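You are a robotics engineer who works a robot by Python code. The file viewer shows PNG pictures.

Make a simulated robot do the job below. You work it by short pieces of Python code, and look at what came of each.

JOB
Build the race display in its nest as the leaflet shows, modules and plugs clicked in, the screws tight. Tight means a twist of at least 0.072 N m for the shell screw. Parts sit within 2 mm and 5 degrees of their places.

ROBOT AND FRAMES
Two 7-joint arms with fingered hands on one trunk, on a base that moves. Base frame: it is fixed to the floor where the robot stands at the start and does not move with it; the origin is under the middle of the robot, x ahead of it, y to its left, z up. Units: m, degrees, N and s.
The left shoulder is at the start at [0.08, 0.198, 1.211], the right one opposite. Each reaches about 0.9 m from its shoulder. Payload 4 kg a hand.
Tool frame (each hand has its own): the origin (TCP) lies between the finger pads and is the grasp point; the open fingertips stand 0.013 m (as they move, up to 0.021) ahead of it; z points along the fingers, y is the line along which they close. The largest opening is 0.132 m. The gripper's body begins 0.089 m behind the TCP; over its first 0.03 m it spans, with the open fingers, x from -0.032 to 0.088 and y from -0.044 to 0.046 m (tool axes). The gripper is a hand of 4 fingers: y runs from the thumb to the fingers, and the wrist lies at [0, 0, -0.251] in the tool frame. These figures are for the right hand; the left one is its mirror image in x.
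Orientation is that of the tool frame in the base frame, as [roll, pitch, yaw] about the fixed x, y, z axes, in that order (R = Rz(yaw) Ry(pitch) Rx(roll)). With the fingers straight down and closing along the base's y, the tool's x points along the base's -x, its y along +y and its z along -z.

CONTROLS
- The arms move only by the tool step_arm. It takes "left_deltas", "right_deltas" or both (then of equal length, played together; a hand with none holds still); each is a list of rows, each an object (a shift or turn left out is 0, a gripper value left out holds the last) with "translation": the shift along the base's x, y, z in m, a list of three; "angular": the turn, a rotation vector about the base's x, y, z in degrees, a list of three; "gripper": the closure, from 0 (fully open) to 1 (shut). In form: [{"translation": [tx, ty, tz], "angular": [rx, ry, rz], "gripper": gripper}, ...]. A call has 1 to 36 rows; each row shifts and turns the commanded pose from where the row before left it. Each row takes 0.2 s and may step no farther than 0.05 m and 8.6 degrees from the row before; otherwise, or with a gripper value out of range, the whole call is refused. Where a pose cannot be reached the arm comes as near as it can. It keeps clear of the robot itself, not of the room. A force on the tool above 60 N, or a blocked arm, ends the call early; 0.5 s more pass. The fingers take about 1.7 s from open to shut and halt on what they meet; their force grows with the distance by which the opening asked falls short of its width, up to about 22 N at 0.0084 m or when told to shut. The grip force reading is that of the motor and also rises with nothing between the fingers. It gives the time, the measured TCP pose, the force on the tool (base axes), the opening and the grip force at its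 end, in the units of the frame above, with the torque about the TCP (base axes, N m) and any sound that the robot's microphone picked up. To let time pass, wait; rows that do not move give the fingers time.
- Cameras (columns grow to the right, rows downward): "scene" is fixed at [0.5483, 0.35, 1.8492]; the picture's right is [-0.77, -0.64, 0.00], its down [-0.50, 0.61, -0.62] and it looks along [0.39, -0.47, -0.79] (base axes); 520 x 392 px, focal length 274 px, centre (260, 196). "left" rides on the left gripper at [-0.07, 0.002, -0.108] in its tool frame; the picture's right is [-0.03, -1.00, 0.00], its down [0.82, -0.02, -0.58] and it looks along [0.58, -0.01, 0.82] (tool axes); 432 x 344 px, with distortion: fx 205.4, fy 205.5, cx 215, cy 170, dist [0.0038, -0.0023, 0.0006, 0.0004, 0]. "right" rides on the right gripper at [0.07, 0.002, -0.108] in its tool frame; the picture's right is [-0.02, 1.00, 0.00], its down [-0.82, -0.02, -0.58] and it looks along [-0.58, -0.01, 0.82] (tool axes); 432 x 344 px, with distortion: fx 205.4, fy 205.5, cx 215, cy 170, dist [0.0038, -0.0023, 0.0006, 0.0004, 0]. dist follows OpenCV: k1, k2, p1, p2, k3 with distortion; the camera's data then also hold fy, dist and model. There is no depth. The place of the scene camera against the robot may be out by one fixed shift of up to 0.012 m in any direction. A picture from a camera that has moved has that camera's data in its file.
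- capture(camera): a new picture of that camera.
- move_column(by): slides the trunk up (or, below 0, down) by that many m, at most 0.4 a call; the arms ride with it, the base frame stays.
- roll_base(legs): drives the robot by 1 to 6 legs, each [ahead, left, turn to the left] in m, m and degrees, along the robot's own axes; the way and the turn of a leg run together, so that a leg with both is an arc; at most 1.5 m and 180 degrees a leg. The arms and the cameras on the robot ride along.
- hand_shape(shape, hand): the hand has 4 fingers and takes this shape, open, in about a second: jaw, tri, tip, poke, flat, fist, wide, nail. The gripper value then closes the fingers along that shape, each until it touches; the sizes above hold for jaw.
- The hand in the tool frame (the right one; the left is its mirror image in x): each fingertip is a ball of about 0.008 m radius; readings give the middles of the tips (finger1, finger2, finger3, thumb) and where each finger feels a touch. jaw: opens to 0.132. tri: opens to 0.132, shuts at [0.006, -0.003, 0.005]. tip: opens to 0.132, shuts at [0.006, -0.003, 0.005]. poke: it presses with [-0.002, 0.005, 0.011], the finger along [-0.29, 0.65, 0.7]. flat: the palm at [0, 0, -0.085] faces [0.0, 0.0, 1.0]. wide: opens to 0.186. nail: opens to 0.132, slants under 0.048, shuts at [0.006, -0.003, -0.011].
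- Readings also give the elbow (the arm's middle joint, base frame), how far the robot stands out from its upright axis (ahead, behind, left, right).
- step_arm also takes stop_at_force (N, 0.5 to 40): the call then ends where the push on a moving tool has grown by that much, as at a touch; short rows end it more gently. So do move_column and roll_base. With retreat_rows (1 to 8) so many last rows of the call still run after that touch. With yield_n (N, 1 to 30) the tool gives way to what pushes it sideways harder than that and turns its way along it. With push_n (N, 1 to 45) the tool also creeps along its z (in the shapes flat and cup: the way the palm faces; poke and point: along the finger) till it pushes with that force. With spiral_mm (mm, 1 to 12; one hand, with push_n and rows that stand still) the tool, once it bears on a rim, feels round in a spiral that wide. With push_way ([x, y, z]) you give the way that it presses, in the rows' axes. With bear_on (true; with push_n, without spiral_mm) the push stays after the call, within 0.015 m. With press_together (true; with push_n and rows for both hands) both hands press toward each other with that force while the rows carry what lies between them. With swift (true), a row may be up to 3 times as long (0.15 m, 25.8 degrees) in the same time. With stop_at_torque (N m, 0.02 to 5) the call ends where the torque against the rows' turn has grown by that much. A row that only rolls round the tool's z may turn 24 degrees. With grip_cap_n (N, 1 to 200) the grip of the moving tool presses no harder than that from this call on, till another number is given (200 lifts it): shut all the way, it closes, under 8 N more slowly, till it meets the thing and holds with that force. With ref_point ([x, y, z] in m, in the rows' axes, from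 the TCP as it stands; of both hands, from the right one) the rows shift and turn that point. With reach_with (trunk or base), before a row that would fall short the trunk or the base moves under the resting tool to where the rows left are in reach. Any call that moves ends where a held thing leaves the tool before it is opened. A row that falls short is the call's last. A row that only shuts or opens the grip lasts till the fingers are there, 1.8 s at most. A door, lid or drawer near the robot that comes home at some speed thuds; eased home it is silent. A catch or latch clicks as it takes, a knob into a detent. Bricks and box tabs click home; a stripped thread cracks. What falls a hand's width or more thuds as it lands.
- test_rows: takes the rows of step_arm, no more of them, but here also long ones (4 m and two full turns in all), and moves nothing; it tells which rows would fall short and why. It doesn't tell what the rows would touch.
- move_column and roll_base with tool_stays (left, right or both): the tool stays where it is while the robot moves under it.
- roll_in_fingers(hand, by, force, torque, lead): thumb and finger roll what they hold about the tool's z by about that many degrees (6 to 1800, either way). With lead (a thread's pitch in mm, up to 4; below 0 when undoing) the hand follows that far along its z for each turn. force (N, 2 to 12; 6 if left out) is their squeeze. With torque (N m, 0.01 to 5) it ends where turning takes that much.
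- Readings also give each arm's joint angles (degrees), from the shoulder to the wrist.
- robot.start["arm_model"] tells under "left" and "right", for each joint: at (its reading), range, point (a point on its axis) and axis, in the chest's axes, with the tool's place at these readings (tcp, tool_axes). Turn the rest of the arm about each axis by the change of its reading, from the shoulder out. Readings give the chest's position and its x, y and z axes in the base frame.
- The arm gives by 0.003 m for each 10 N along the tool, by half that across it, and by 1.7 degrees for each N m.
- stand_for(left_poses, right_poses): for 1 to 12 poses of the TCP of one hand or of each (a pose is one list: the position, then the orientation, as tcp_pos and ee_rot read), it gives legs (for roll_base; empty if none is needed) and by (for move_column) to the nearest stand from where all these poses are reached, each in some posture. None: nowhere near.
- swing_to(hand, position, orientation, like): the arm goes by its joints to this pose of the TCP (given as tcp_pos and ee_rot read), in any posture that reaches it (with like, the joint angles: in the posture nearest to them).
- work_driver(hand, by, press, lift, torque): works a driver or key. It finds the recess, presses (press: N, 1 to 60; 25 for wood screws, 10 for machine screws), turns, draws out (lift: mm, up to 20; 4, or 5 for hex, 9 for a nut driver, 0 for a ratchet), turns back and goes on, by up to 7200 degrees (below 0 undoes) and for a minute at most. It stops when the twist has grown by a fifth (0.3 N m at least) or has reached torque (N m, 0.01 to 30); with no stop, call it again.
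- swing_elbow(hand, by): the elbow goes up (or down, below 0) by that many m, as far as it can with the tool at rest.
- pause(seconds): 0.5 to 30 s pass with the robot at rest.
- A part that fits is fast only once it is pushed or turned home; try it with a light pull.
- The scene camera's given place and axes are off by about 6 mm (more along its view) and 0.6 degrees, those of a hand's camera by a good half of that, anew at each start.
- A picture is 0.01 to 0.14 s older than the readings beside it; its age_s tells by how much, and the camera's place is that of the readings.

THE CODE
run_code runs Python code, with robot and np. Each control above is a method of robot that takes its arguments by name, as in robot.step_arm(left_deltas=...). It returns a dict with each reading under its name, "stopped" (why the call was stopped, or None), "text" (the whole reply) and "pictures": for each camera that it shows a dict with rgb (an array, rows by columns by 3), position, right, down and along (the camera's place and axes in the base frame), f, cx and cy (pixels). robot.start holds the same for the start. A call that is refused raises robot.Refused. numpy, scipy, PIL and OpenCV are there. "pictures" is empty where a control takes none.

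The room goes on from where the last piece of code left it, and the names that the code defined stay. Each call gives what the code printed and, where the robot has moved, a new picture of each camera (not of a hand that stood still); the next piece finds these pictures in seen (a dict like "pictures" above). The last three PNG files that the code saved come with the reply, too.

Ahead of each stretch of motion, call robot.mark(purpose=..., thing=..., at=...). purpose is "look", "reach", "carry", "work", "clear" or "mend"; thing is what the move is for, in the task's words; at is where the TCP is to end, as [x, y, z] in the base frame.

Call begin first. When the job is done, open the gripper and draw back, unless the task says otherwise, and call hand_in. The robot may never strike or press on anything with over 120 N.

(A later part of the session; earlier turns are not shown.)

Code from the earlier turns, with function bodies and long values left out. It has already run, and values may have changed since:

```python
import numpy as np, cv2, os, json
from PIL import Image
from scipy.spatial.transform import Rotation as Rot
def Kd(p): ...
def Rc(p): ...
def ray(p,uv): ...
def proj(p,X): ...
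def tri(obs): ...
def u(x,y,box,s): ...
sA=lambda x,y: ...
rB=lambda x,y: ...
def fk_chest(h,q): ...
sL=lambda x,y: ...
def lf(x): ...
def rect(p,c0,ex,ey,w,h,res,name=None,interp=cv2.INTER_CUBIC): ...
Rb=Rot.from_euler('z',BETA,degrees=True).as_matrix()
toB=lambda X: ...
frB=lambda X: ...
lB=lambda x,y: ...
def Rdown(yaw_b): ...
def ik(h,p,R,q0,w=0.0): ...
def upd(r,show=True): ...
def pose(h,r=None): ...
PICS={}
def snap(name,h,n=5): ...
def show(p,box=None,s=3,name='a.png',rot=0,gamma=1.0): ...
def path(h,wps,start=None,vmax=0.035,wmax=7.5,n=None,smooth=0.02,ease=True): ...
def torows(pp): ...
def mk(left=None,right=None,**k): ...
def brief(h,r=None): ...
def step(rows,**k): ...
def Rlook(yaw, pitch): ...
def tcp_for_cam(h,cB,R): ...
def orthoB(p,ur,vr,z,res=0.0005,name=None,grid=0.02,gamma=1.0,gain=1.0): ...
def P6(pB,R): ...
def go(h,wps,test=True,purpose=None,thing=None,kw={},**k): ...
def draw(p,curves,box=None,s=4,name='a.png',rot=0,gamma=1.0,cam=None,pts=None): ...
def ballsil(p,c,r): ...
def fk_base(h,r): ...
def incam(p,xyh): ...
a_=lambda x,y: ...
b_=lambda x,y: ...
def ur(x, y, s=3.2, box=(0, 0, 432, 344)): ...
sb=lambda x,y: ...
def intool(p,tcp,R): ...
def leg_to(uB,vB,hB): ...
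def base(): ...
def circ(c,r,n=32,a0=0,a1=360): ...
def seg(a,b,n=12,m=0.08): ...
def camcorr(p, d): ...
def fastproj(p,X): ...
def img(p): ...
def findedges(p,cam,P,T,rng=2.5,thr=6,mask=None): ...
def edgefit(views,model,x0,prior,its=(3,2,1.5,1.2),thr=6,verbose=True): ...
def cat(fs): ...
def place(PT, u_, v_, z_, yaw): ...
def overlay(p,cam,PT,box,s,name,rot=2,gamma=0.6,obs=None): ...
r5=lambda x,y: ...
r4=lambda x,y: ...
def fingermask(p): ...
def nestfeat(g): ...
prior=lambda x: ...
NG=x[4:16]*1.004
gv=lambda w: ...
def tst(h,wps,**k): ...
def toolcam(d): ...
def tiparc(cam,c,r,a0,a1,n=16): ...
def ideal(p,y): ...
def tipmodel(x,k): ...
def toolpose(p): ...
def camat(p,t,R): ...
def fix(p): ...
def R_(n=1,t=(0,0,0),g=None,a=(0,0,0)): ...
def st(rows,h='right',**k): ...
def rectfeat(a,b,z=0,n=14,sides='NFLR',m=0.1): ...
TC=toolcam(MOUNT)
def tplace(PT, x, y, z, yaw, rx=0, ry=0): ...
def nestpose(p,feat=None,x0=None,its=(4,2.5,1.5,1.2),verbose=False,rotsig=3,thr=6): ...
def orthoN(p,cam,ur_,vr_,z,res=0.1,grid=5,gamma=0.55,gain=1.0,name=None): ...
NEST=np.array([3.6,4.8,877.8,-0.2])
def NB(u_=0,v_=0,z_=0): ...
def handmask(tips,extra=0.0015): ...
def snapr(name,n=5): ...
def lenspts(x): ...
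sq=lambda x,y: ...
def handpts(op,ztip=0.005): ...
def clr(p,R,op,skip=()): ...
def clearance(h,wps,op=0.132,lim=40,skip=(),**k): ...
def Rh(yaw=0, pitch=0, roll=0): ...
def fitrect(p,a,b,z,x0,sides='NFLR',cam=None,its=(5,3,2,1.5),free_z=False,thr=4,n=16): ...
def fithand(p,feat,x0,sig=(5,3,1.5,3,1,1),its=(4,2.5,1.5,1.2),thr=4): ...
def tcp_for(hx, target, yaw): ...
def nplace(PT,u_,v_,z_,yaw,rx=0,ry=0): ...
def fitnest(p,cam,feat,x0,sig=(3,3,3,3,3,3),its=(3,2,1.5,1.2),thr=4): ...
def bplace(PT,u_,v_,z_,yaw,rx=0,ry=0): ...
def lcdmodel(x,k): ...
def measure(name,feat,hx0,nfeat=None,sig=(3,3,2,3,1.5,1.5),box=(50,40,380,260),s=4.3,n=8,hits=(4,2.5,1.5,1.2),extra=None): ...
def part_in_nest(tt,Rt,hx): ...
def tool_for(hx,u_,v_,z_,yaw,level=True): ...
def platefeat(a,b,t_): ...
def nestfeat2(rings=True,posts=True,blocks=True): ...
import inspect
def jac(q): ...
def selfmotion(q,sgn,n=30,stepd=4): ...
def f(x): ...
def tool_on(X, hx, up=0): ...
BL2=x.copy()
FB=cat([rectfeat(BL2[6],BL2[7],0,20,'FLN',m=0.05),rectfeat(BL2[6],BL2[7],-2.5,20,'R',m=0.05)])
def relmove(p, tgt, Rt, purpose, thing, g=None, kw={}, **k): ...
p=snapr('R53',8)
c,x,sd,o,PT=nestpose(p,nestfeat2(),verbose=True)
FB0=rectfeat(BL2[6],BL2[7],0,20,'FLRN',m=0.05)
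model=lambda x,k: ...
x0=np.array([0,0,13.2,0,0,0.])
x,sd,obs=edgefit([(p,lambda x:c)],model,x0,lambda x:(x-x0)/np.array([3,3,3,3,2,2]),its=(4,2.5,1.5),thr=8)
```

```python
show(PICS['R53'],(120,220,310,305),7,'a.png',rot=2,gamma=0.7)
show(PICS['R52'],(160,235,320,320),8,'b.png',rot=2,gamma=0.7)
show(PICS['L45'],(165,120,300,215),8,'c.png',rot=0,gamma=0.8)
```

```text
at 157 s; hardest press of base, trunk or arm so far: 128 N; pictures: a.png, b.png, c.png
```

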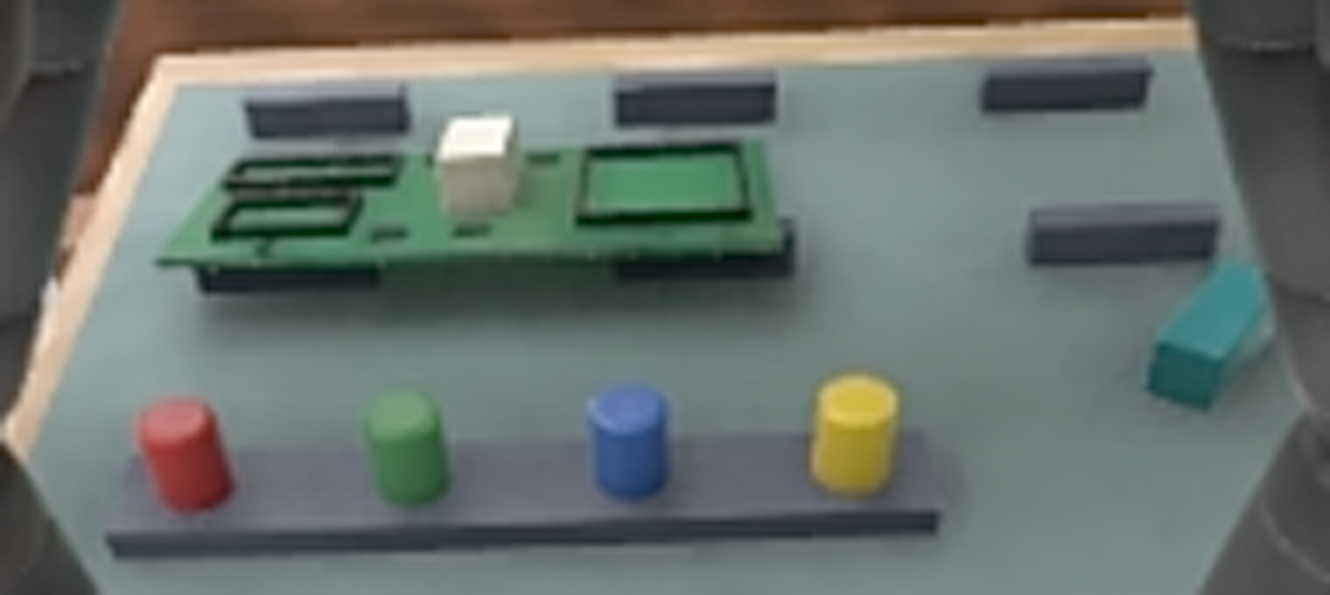

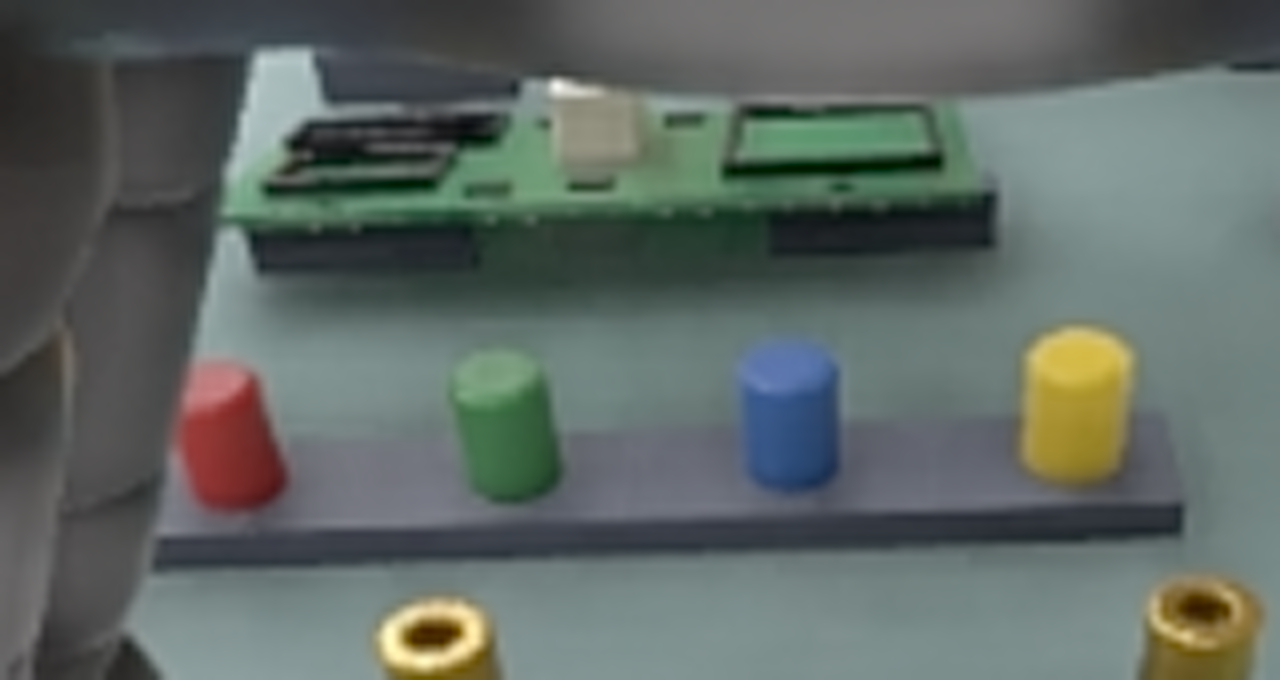

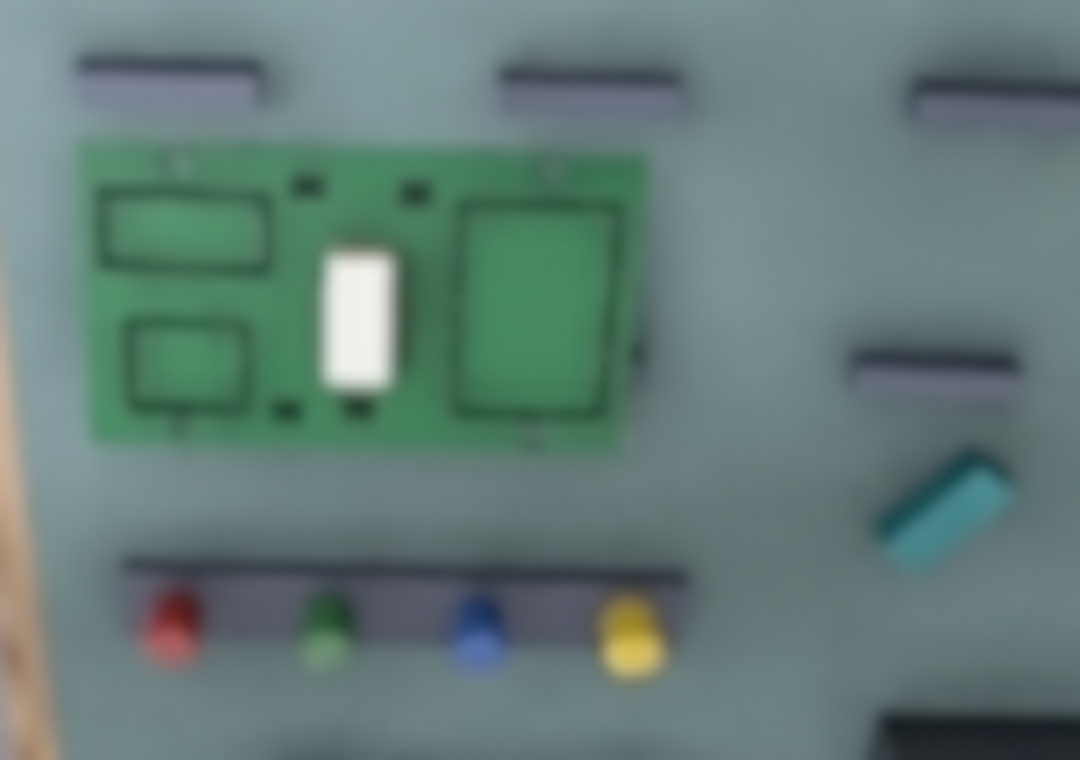

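```python
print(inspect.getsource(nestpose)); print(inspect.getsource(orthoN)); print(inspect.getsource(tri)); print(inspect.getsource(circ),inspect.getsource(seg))
for n in PICS:
    q=PICS[n]
    if q.get('hand')=='right' and int(''.join(ch for ch in n.split('_')[0] if ch.isdigit()))>=30: 
        e=Rot.from_matrix(Rb.T@q['R']@(Rb.T@Rdown(0)).T).as_euler('zxy',degrees=True); print(n,toB(q['tcp']),e.round(0),'ncam' in q)
PICS['R53']['ncam']=c
ims=[orthoN(PICS[n],(-50,50),(-90,90),13,cam=PICS[n]['ncam']) for n in('R52','R53')] if False else None
```

```text
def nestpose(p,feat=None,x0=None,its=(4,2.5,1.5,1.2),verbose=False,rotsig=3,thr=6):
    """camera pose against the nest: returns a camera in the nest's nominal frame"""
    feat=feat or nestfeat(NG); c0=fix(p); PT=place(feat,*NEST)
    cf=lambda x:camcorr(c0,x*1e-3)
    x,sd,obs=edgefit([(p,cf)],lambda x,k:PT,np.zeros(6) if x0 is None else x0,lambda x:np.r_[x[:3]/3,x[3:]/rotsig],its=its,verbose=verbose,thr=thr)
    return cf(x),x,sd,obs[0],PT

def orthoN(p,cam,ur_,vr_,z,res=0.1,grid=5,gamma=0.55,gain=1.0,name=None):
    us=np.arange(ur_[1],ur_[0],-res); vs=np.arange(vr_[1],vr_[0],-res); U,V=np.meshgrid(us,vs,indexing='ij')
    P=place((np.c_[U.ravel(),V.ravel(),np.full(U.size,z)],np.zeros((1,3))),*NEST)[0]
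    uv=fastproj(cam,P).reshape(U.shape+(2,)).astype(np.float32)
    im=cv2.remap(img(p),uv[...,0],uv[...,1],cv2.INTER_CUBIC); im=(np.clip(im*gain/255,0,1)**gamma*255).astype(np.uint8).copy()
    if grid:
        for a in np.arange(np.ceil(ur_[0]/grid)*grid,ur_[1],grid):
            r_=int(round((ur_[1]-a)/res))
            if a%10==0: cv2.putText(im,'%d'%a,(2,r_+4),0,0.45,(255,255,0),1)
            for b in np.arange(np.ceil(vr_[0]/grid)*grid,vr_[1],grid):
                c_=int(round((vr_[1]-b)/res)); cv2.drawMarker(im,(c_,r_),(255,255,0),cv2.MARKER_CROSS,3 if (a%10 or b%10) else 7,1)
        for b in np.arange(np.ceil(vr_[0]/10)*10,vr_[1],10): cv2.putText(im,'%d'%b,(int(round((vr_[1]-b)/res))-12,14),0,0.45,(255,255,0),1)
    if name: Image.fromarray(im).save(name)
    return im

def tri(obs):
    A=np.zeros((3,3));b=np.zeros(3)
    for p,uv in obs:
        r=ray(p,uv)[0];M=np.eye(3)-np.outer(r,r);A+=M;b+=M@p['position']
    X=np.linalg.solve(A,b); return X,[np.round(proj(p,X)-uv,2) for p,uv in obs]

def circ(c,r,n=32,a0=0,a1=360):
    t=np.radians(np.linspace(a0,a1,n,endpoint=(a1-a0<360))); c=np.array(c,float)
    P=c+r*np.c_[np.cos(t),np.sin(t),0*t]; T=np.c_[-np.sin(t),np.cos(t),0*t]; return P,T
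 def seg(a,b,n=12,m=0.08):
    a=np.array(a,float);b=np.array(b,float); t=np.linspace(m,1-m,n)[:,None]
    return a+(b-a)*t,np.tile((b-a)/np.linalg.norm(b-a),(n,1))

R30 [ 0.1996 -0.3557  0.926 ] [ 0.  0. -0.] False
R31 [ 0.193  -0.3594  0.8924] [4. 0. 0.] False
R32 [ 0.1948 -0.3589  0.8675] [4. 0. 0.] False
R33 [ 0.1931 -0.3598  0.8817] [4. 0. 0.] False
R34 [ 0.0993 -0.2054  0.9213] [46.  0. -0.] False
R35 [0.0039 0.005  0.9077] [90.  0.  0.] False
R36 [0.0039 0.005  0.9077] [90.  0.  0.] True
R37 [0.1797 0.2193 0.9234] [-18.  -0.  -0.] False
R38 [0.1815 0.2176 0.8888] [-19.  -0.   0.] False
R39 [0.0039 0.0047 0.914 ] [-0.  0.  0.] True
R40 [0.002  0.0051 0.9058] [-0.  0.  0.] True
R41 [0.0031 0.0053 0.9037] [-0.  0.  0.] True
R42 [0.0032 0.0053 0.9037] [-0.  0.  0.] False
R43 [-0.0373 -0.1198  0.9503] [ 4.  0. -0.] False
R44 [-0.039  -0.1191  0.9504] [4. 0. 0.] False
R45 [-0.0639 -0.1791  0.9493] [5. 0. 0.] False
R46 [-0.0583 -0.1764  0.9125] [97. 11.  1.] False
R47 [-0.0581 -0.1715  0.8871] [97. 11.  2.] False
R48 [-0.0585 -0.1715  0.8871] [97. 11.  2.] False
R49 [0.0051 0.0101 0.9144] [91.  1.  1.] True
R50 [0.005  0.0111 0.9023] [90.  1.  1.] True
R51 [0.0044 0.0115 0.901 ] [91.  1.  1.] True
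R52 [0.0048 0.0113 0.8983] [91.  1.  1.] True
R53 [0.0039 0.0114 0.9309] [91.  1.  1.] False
at 157 s; hardest press of base, trunk or arm so far: 128 N; pictures: none, as the robot has not moved
```

```python
for n in('R42','R43'):
    PICS[n]['ncam']=nestpose(PICS[n],nestfeat2(),verbose=True)[0]
ims=[orthoN(PICS[n],PICS[n]['ncam'],(-52,52),(-88,88),13,res=0.2,grid=10,gamma=0.5) for n in('R52','R53','R41','R43')]
Image.fromarray(np.vstack([np.hstack(ims[:2]),np.hstack(ims[2:])])).save('a.png')
```

```text
view 0 n 153 / 304 med px 0.18
view 0 n 164 / 304 med px 0.16
at 157 s; hardest press of base, trunk or arm so far: 128 N; pictures: a.png
```

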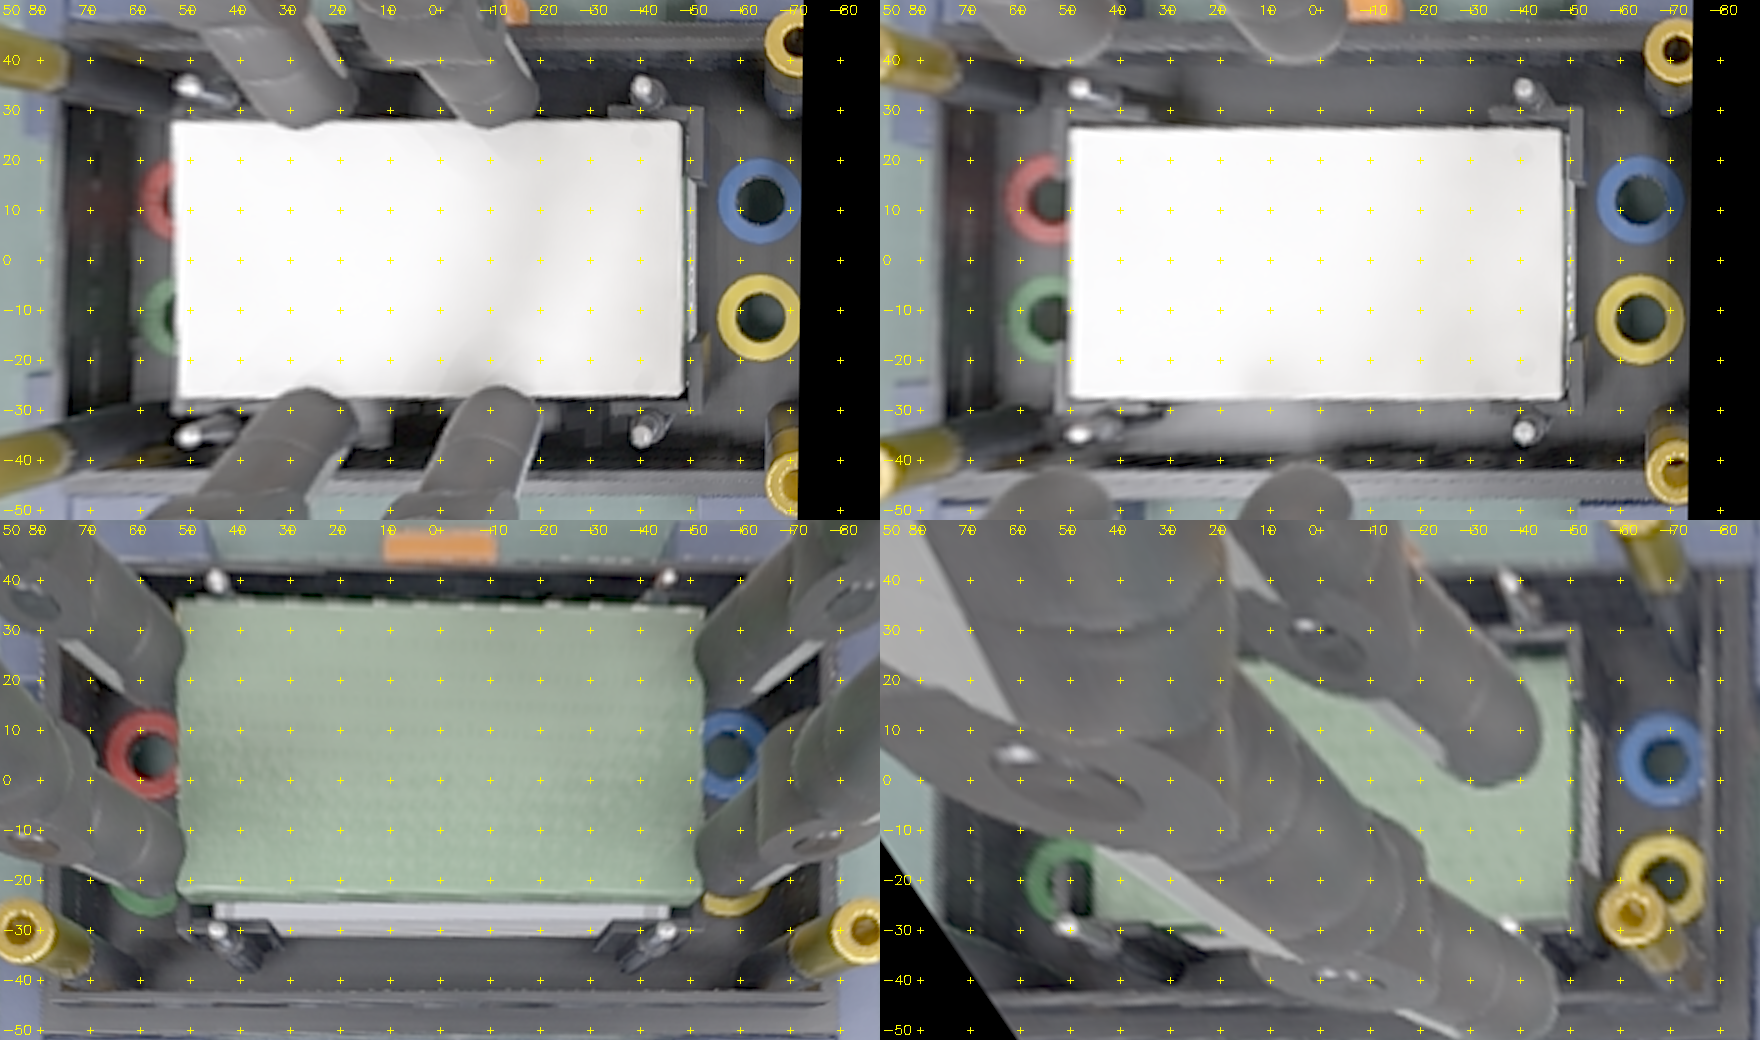

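```python
p0,R0=pose('right')
r=go('right',[(p0+frB([-0.004,0.0,0.014])-frB([0,0,0]),Rdown(70),gv(0.023))],purpose='reach',thing='yellow button')
leg=leg_to(-0.466,0.137,0); print(leg)
robot.mark(purpose='reach',thing='yellow button',at=[float(x) for x in frB([0.036,0.163,0.9])])
r=upd(robot.roll_base(legs=[leg])); brief('right'); base()
p=snapr('R54',8)
show(p,(110,60,330,240),5.5,'a.png',rot=2,gamma=0.8)
```

```text
right B [0.0017 0.0111 0.9471] yaw,tx,ty [70.2 -0.1  0.4] F [0.6, 0.0, 1.0] T [0.0, -0.02, 0.03] open 0.0227 grip 0.1 q [-25.9, 0.1, 58.0, 44.5, 46.4, -128.9, -88.1]
  > right joints allow a turn about the tool's z of: [270.0, -90.0]
  > hardest press of base, trunk or arm so far: 128 N
  > stops so far: 3
[0.03463920477728386, 0.13143521582946538, 0.29999999999999893]
right B [0.0364 0.1445 0.9458] yaw,tx,ty [70.4 -0.1  0.3] F [0.0, -0.1, -0.5] T [-0.01, -0.02, -0.01] open 0.0223 grip 0.0 q [-25.9, 0.2, 58.0, 44.4, 46.4, -128.9, -88.0]
base B [-0.4681  0.1328] head 0.2 R shoulder [-0.3846 -0.0609  1.3947]
at 161 s; hardest press of base, trunk or arm so far: 128 N; pictures: scene, right, left, a.png
```

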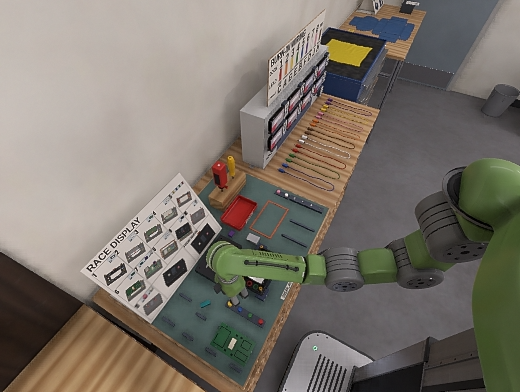

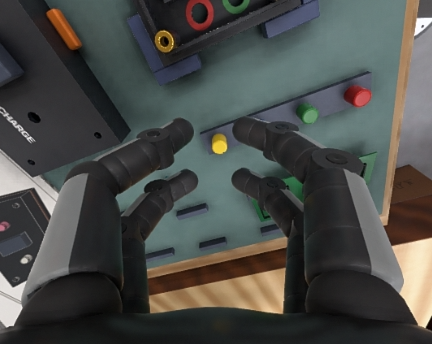

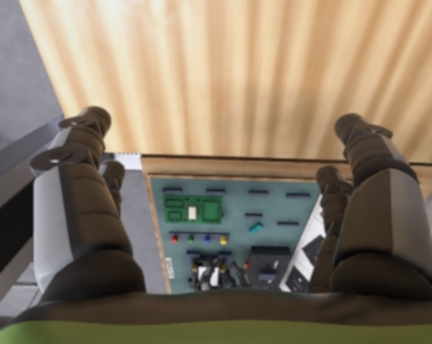

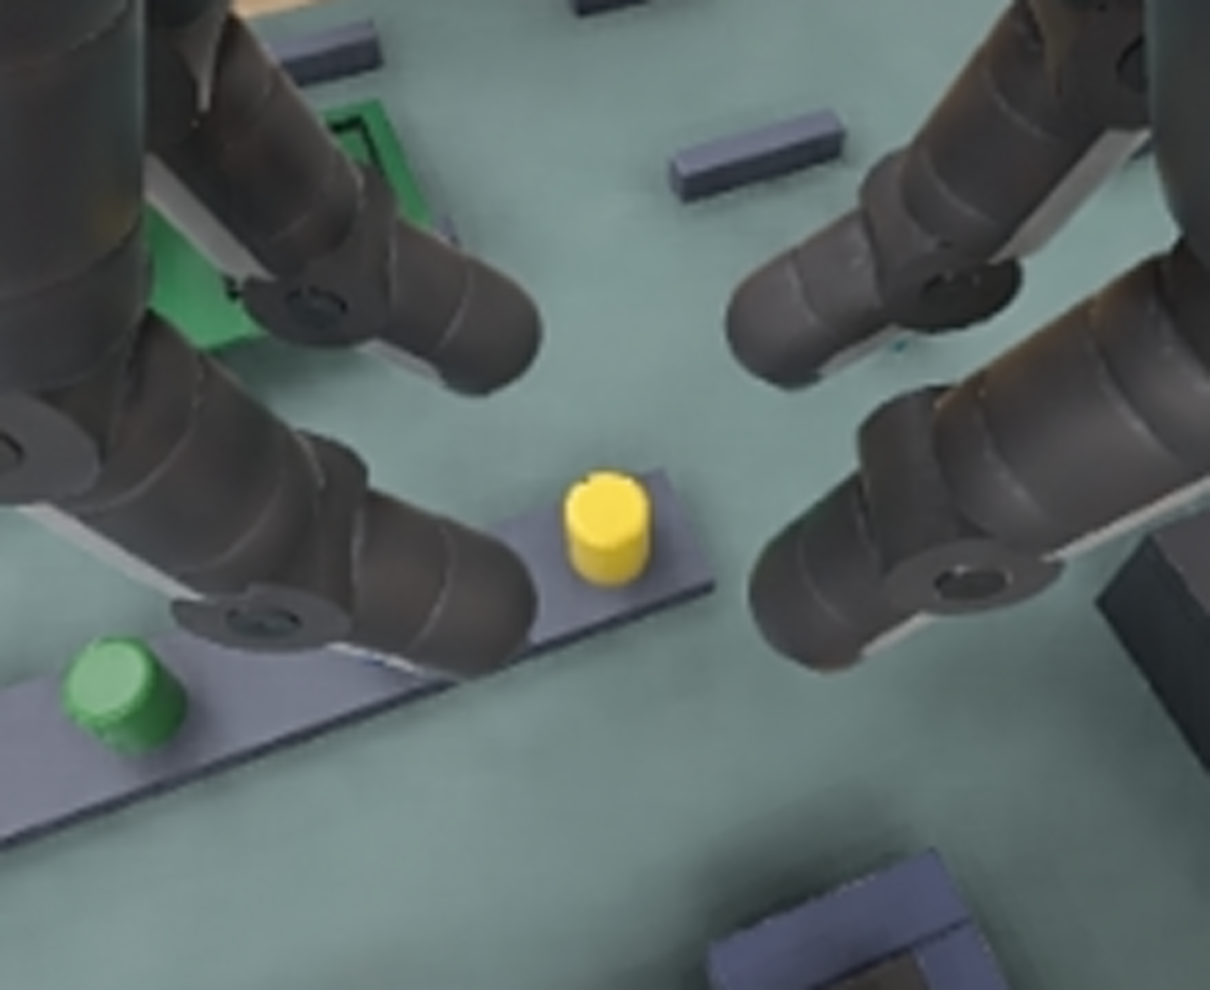

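```python
p=PICS['R54']; box=(110,60,330,240)
def onx(uv,x):
    r_=ray(TC,uv)[0]; return (TC['position']+r_*(x-TC['position'][0])/r_[0])*1000
for nm,(x,y),xx in [('ballA',(828,595),0.018),('discA',(975,580),0.027),('ballA+',(462,598),0.018),('discA+',(262,620),0.027),('discA2',(0,452),0.027),('ballB',(792,325),-0.018),('discB',(955,292),-0.009),('discB+',(315,303),-0.009)]:
    print(nm,onx(ur(x,y,5.5,box),xx).round(1))
def cylfeat(camP,c,r,h,n=20,bottom=True):
    # cylinder with top centre c (local mm), radius r, height h; camP = camera place in the same local frame
    d=np.array(camP[:2])-np.array(c[:2]); a=np.degrees(np.arctan2(d[1],d[0])); da=np.degrees(np.arccos(min(r/np.linalg.norm(d),0.99)))
    c=np.array(c,float); F=[circ(c,r,n,a+da,a+360-da)]
    for s_ in(-1,1):
        e=np.radians(a+s_*da); q=c+r*np.array([np.cos(e),np.sin(e),0]); F.append(seg(q,q-[0,0,h],6,0.15))
    if bottom: F.append(circ(c-[0,0,h],r,n//2+2,a-da+10,a+da-10))
    return cat(F)
for n in('R52','R53'): PICS[n]['cam']=PICS[n]['ncam']
p['cam']=fix(p)
print(tri([(PICS['R53']['ncam'],ur(857,400,7,(120,220,310,305))),(p['cam'],ur(607,510,5.5,box))]))
X=tri([(PICS['R53']['ncam'],ur(857,400,7,(120,220,310,305))),(p['cam'],ur(607,510,5.5,box))])[0]; print(toB(X))
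```

```text
ballA [ 18.  -20.4   6.6]
discA [ 27.  -29.  -15.7]
ballA+ [18.  18.9  4.9]
discA+ [ 27.   34.3 -11.3]
discA2 [ 27.   44.4 -40.6]
ballB [-18.  -20.3   5.3]
discB [ -9.  -35.2 -11.4]
discB+ [ -9.   34.2 -12.1]
(array([0.8166, 0.1991, 0.889 ]), [array([-0.4 ,  0.05]), array([ 0.51, -0.18])])
[0.0391 0.1647 0.889 ]
at 161 s; hardest press of base, trunk or arm so far: 128 N; pictures: none, as the robot has not moved
```

```python
c,x,sd,o,PT=nestpose(p,cat([circ([13,64,0],NG[2],28),circ([-13,64,0],NG[2],28),circ([36.5,70.5,NG[6]],NG[5],24)]+[seg([su*NG[7],52,NG[9]],[su*NG[7],NG[8],NG[9]],12) for su in(1,-1)]+[seg([su*26,NG[8],NG[9]],[su*NG[7],NG[8],NG[9]],12) for su in(1,-1)]),verbose=True); print(x,sd); p['ncam']=c
def Bmm(P): return toB(P)*1000 if False else (np.array(P)-frB([0,0,0]))@Rb*1000
def inb(PT): return PT[0]@Rb.T/1000+frB([0,0,0]),PT[1]@Rb.T
names=['R52','R53','R54']; cams=[PICS[n]['ncam'] for n in names]
for col,(uu,vv) in dict(y=(39,165),g=(-41,165)).items():
    V=[(PICS[n],(lambda c:(lambda x:c))(c_)) for n,c_ in zip(names,cams)]
    model=lambda x,k:inb(cylfeat(Bmm(cams[k]['position']),x[:3],x[3],x[4]))
    x0=np.array([uu,vv,889,6.5,14.])
    x,sd,obs=edgefit(V,model,x0,lambda x:(x-x0)/np.array([5,5,5,1,3]),its=(3,2.5,2,1.5),thr=6); print(col,x,sd)
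    ims=[]
    for k,n in enumerate(names):
        uv=fastproj(cams[k],model(x,k)[0]).mean(0).astype(int)
        ims.append(overlay(PICS[n],cams[k],model(x,k),(uv[0]-20,uv[1]-20,uv[0]+20,uv[1]+20),11,None,gamma=0.8))
    Image.fromarray(np.hstack(ims)).save(col+'.png')
```

```text
view 0 n 90 / 128 med px 0.16
[-1.4397 -0.9745  0.4249  0.8009 -2.1102 -3.9672] [0.4411 0.4047 0.4635 2.4297 2.5448 1.7315]
view 0 n 44 / 44 med px 0.58
view 1 n 44 / 44 med px 0.15
view 2 n 44 / 44 med px 0.12
y [ 38.7304 164.0983 889.5694   6.7105  13.9573] [0.1089 0.2596 0.2886 0.0983 0.3505]
view 0 n 44 / 44 med px 0.18
view 1 n 44 / 44 med px 0.23
view 2 n 40 / 44 med px 0.18
g [-40.7045 165.1284 889.1939   6.1317  15.5946] [0.1244 0.2995 0.2723 0.103  0.3357]
at 161 s; hardest press of base, trunk or arm so far: 128 N; pictures: y.png, g.png
```

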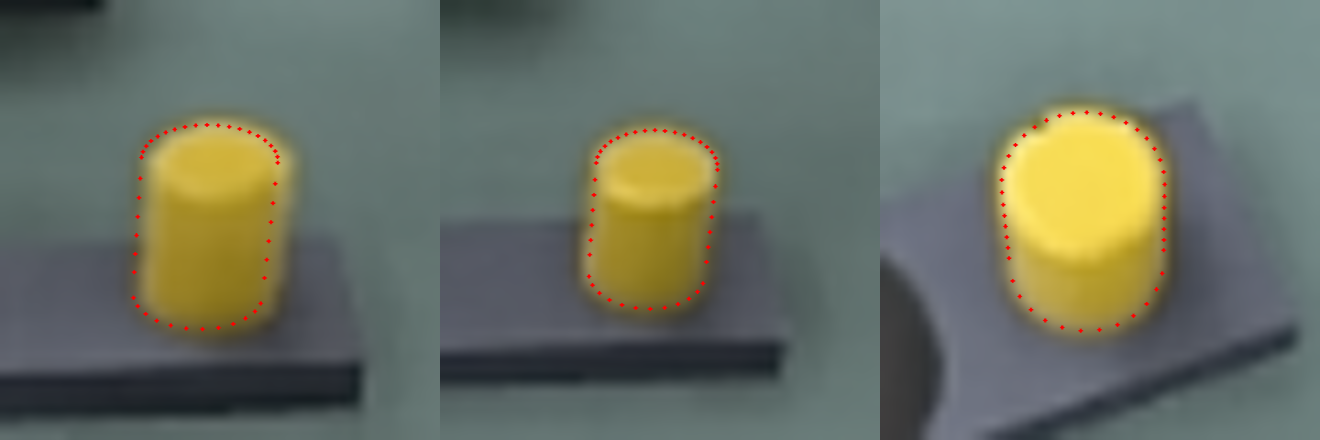

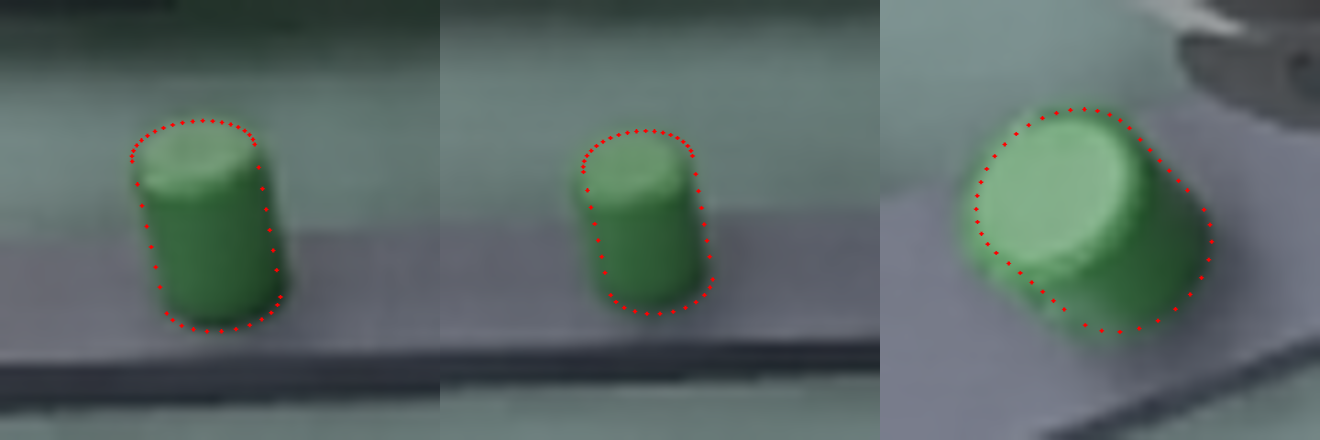

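```python
def ntool_of(c):
    Rt=Rc(c).T@Rc(TC); return c['position']-Rt@TC['position'],Rt
p['ntool']=ntool_of(p['ncam'])
BT=dict(yellow=(38.7,164.3),blue=(-1.0,164.7),green=(-40.7,165.1),red=(-80.5,165.5)); BZ=889.4
def btool(top,yaw,px,zt=4.0,up=0):
    R=Rdown(yaw); return np.array(top)+[0,0,up/1000]-R@np.array([px,0,zt])/1000,R
t,R=btool(frB(np.r_[BT['yellow'],BZ]/1000),70,-18,up=9)
r=relmove(p,t,R,'reach','yellow button')
p=snapr('R55',8)
def fitbtn(p,x0,r=6.8,h=14.5,sig=(3,3,1.0),bottom=True,its=(4,2.5,1.5,1.2),tilt=0.01,stem=None):
    # x: top centre in the tool frame (mm), tilts
    def model(x,k):
        M=np.diag([-1.,1,-1])@Rot.from_euler('xyz',[x[3],x[4],0],degrees=True).as_matrix()
        cp=M.T@(TC['position']*1000-x[:3])
        F=cylfeat(cp,[0,0,0],r,h,bottom=bottom)
        return tplace(F,x[0],x[1],x[2],0,x[3],x[4])
    x0=np.r_[x0,0,0][:5]
    x,sd,obs=edgefit([(p,lambda x:TC)],model,x0,lambda x:(x-x0)/np.r_[sig,tilt,tilt],its=its,thr=6)
    return x,sd,model(x,0),obs[0]
x,sd,PT,o=fitbtn(p,[-18,0,13]); print(x,sd)
overlay(p,TC,PT,(170,130,270,210),11,'a.png',gamma=0.8,obs=o)
```

```text
right B [0.0327 0.1443 0.9035] yaw,tx,ty [70.3 -0.   0.2] F [-0.2, 0.0, 0.8] T [0.01, -0.05, 0.03] open 0.0223 grip 0.0 q [-26.5, 1.7, 50.9, 44.7, 41.2, -120.4, -92.7]
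  > right joints allow a turn about the tool's z of: [270.0, -80.0]
  > hardest press of base, trunk or arm so far: 128 N
  > stops so far: 3
view 0 n 44 / 44 med px 0.14
[-20.0474   0.8315  13.5624  -0.      -0.    ] [0.565  0.0982 0.7515 0.01   0.01  ]
at 163 s; hardest press of base, trunk or arm so far: 128 N; pictures: scene, right, left, a.png
```

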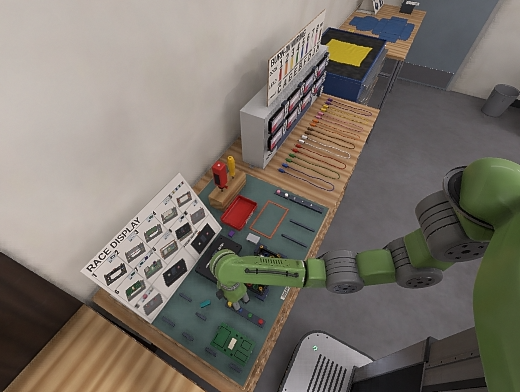

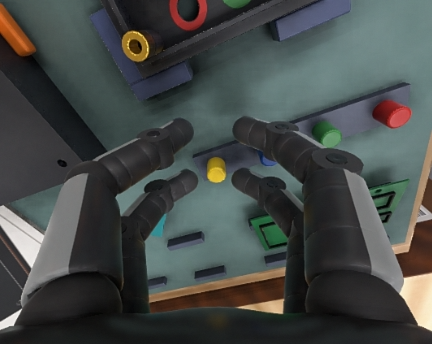

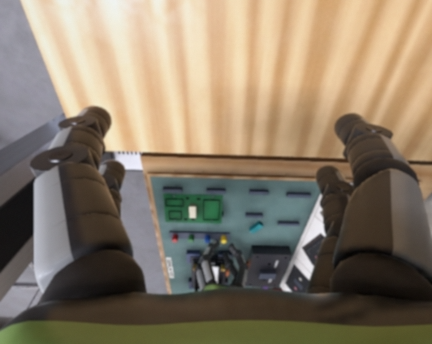

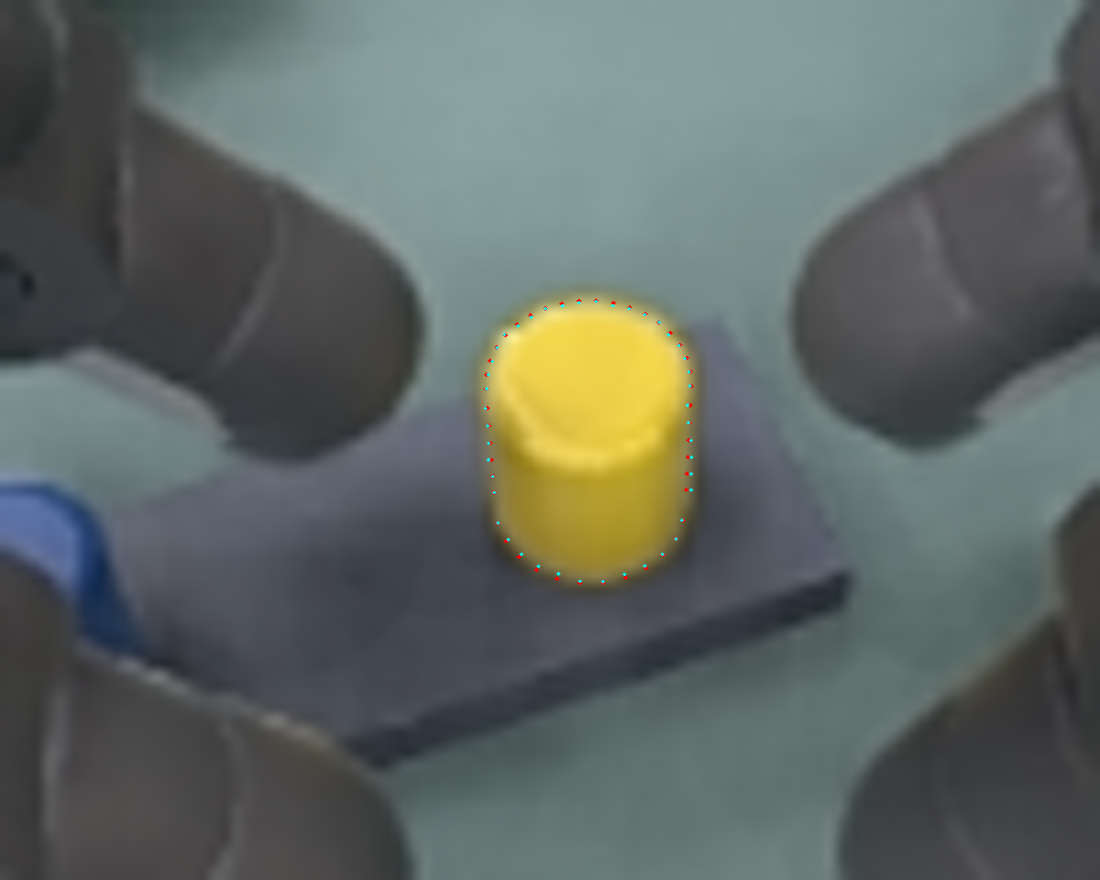

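```python
def toolstep(d,n=3,g=None):
    R=pose('right')[1]; v=Rb.T@R@np.array(d)/1000
    w=np.array([0.3,0.4,0.3]) if n==3 else np.ones(n)/n
    return sum([R_(1,v*k,g=g) for k in w],[])
robot.mark(purpose='reach',thing='yellow button',at=[float(x) for x in pose('right')[0]+pose('right')[1]@np.array([-2.3,0.6,10.6])/1000])
r=st(toolstep([-2.3,0.6,10.6]))
p=snapr('R56',6); x,sd,PT,o=fitbtn(p,[-18,0.2,3.3]); print(x,sd)
overlay(p,TC,PT,(170,130,270,210),11,'a.png',gamma=0.8,obs=o)
```

```text
right B [0.0324 0.1494 0.8906] yaw,tx,ty [70.3 -0.1  0.3] F [0.0, 0.3, -0.3] T [0.0, -0.01, 0.03] open 0.0223 grip 0.0 q [-26.9, 2.7, 48.8, 44.1, 39.9, -117.9, -93.6]
  > right joints allow a turn about the tool's z of: [270.0, -80.0]
  > hardest press of base, trunk or arm so far: 128 N
  > stops so far: 3
  tips [[0.0186, 0.0185, 0.0049], [-0.0175, 0.0192, 0.005], [-0.0177, -0.0203, 0.0051], [0.0186, -0.019, 0.0049]]
view 0 n 44 / 44 med px 0.08
[-18.0784  -0.9349   2.7933  -0.       0.    ] [0.5366 0.0936 0.6805 0.01   0.01  ]
at 164 s; hardest press of base, trunk or arm so far: 128 N; pictures: scene, right, a.png
```

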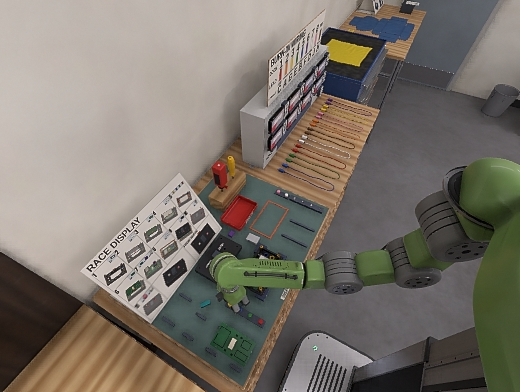

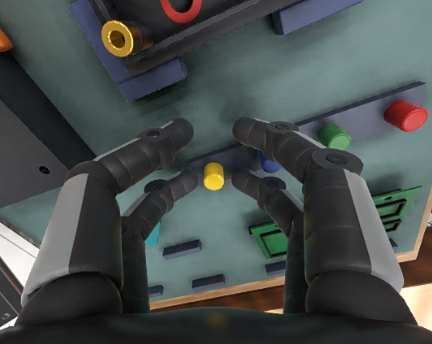

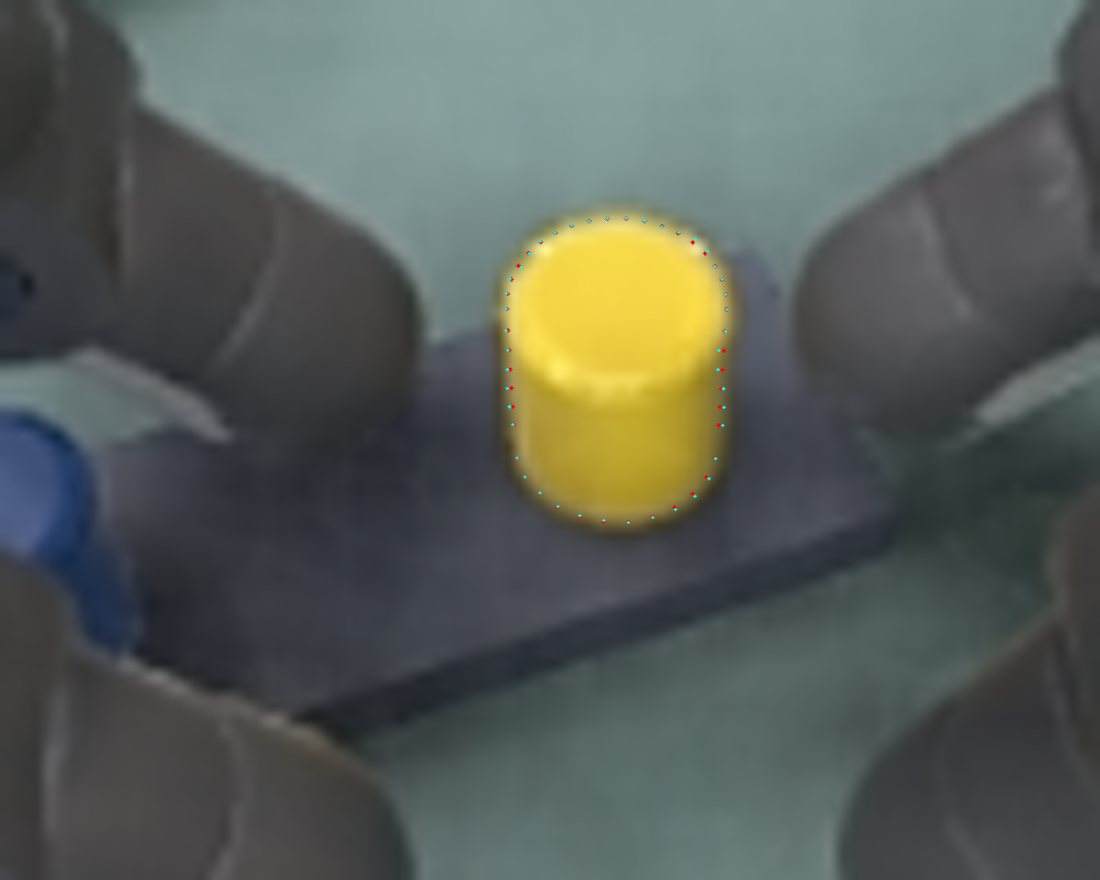

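```python
r=st(R_(1,g=gv(0.004)),grip_cap_n=7)
robot.mark(purpose='carry',thing='yellow button',at=[float(x) for x in NB(-6,-81,20)])
r=st(R_(1,(0,0,0.003))+R_(1,(0,0,0.006))+R_(1,(0,0,0.008)))
p=snapr('R57',8); x,sd,PT,o=fitbtn(p,[-18,0,3.0],tilt=4); print(x,sd)
overlay(p,TC,PT,(170,130,270,210),11,'a.png',gamma=0.8,obs=o)
```

```text
right B [0.0325 0.1491 0.8909] yaw,tx,ty [70.3 -0.   0.2] F [-0.8, -0.5, -0.2] T [-0.03, 0.02, -0.03] open 0.0091 grip 6.7 q [-26.8, 2.6, 48.9, 44.2, 39.9, -117.9, -93.7]
  > left_mean force: [0.06, -0.11, 0.0]
  > right_mean force: [-0.05, 0.06, -0.09]
  > right_touch: [-, [-0.0195, 0.0069, 0.0048], [-0.0168, -0.0063, 0.0053], -]
  > right joints allow a turn about the tool's z of: [270.0, -80.0]
  > hardest press of base, trunk or arm so far: 128 N
  > stops so far: 3
  tips [[0.0181, 0.0054, 0.0021], [-0.0174, 0.0114, 0.0036], [-0.019, -0.0131, 0.0043], [0.0179, -0.0084, 0.0035]]
right B [0.0344 0.1483 0.9077] yaw,tx,ty [70.3  0.1  0.2] F [0.5, 0.9, 0.7] T [-0.01, -0.04, 0.0] open 0.0091 grip 7.2 q [-26.8, 1.8, 51.8, 44.4, 41.7, -121.2, -91.9]
  > right_touch: [-, [-0.0185, 0.0073, 0.0052], [-0.0185, -0.007, 0.006], -]
  > right joints allow a turn about the tool's z of: [270.0, -80.0]
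  > hardest press of base, trunk or arm so far: 128 N
  > stops so far: 3
  tips [[0.0181, 0.0054, 0.0021], [-0.0174, 0.0114, 0.0036], [-0.019, -0.0131, 0.0043], [0.0179, -0.0084, 0.0035]]
view 0 n 17 / 44 med px 0.10
[-18.7066  -0.3666   2.5997  -0.3963   1.4631] [0.9082 0.709  0.8644 3.3008 2.9531]
at 170 s; hardest press of base, trunk or arm so far: 128 N; pictures: scene, right, a.png
```

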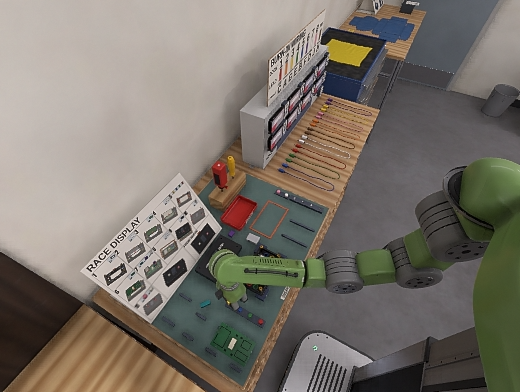

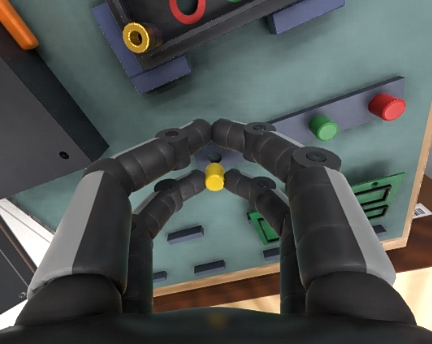

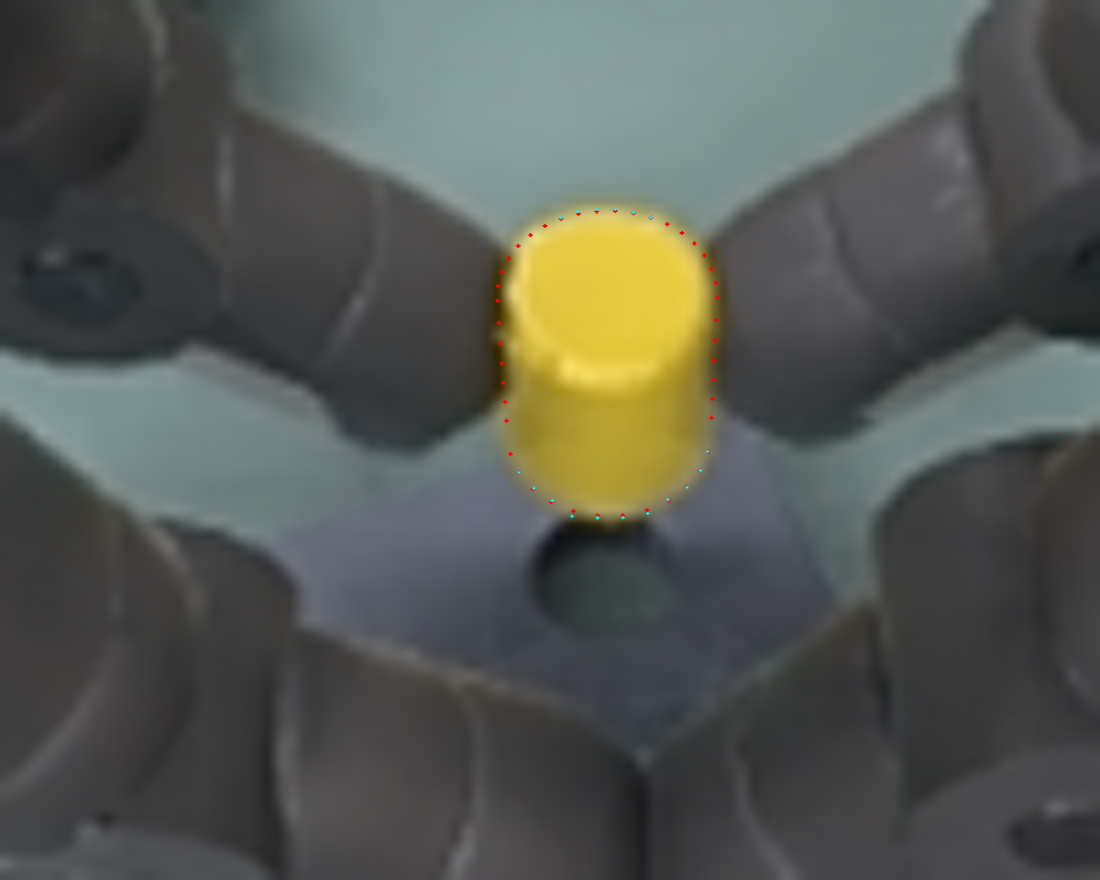

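```python
def nomask(p): return {k:v for k,v in p.items() if k!='mask'}
x,sd,PT,o=fitbtn(nomask(p),[-18.2,-0.5,2.8],tilt=3,sig=(1,1,0.4)); print(x,sd); bx=x.copy()
RING=dict(red=(13,64),green=(-13,64),blue=(13,-64),yellow=(-13,-64))
def bover(col,bx,ztop,yaw):
    R=Rdown(yaw); return NB(*RING[col],ztop)-R@(bx[:3]/1000),R
def bmeas(name,col,bx,box=(150,90,290,210),s=8,r=6.8):
    p=snapr(name,8)
    x,sd,HP,ho=fitbtn(nomask(p),bx,r=r,tilt=2,sig=(1,1,0.3),its=(2.5,1.5,1.2))
    m=p['mask'].astype(np.uint8); mm=np.zeros_like(m); cv2.fillPoly(mm,[cv2.convexHull(np.round(fastproj(TC,HP[0])).astype(np.int32))],1); mm=cv2.dilate(mm,np.ones((7,7),np.uint8))
    c,xx,sd2,o,PT=nestpose(dict(p,mask=(m|mm)>0),NF,verbose=True); p['ncam']=c; tt,Rt=p['ntool']=ntool_of(c); p['bx']=x
    M=np.diag([-1.,1,-1])@Rot.from_euler('xyz',[x[3],x[4],0],degrees=True).as_matrix()
    RN=Rb@Rot.from_euler('z',NEST[3],degrees=True).as_matrix(); N=lambda q:(tt+Rt@(q/1000)-NB())@RN*1000
    top=N(x[:3]); bot=N(x[:3]+M@[0,0,-16]); p['err']=bot[:2]-RING[col]; p['top']=top
    print('in hand',x.round(2),'corr',xx.round(1),sd2.round(2)); print('top',top.round(2),'foot',bot.round(2),'err',p['err'].round(2))
    a=overlay(p,c,PT,box,s,None,obs=o); b=overlay(p,TC,HP,box,s,None,obs=ho)
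    Image.fromarray(np.where(np.abs(b.astype(int)-draw(p,[],box,s,None,2,0.6)).sum(2,keepdims=True)>0,b,a)).save('a.png')
    return p
NF=cat([nestfeat2(),nplace_free] if False else [nestfeat2()])
p0,R0=pose('right'); t,R=bover('yellow',bx,30,70)
r=go('right',[(np.r_[p0[:2],0.938]+frB([-0.01,-0.015,0])-frB([0,0,0]),R0),(np.r_[t[:2],0.938],R),(t,R)],purpose='carry',thing='yellow button',vmax=0.035)
p=bmeas('R58','yellow',bx,box=(110,80,330,260),s=5.5)
```

```text
view 0 n 43 / 44 med px 0.20
[-18.7127  -0.1145   2.7335  -1.497    0.9043] [0.4303 0.2171 0.3664 1.3049 2.0202]
right B [-0.0175 -0.0779  0.912 ] yaw,tx,ty [69.9  0.3  0.1] F [0.3, 0.1, -0.1] T [0.03, 0.01, -0.02] open 0.0091 grip 7.0 q [2.4, -24.3, 62.0, 65.3, 46.8, -129.3, -115.5]
  > right_touch: [-, [-0.0183, 0.0079, 0.0045], [-0.0177, -0.0069, 0.0042], -]
  > right joints allow a turn about the tool's z of: [300.0, -60.0]
  > hardest press of base, trunk or arm so far: 128 N
  > stops so far: 3
view 0 n 44 / 44 med px 0.25
view 0 n 93 / 304 med px 0.19
in hand [-18.66  -0.2    2.75  -0.7    1.43] corr [-0.1 -0.  -0.3  1.2 -0.2 -0.2] [0.43 0.26 0.6  2.15 2.58 1.36]
top [-14.74 -65.31  31.02] foot [-14.73 -65.68  15.03] err [-1.73 -1.68]
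at 172 s; hardest press of base, trunk or arm so far: 128 N; pictures: scene, right, a.png
```

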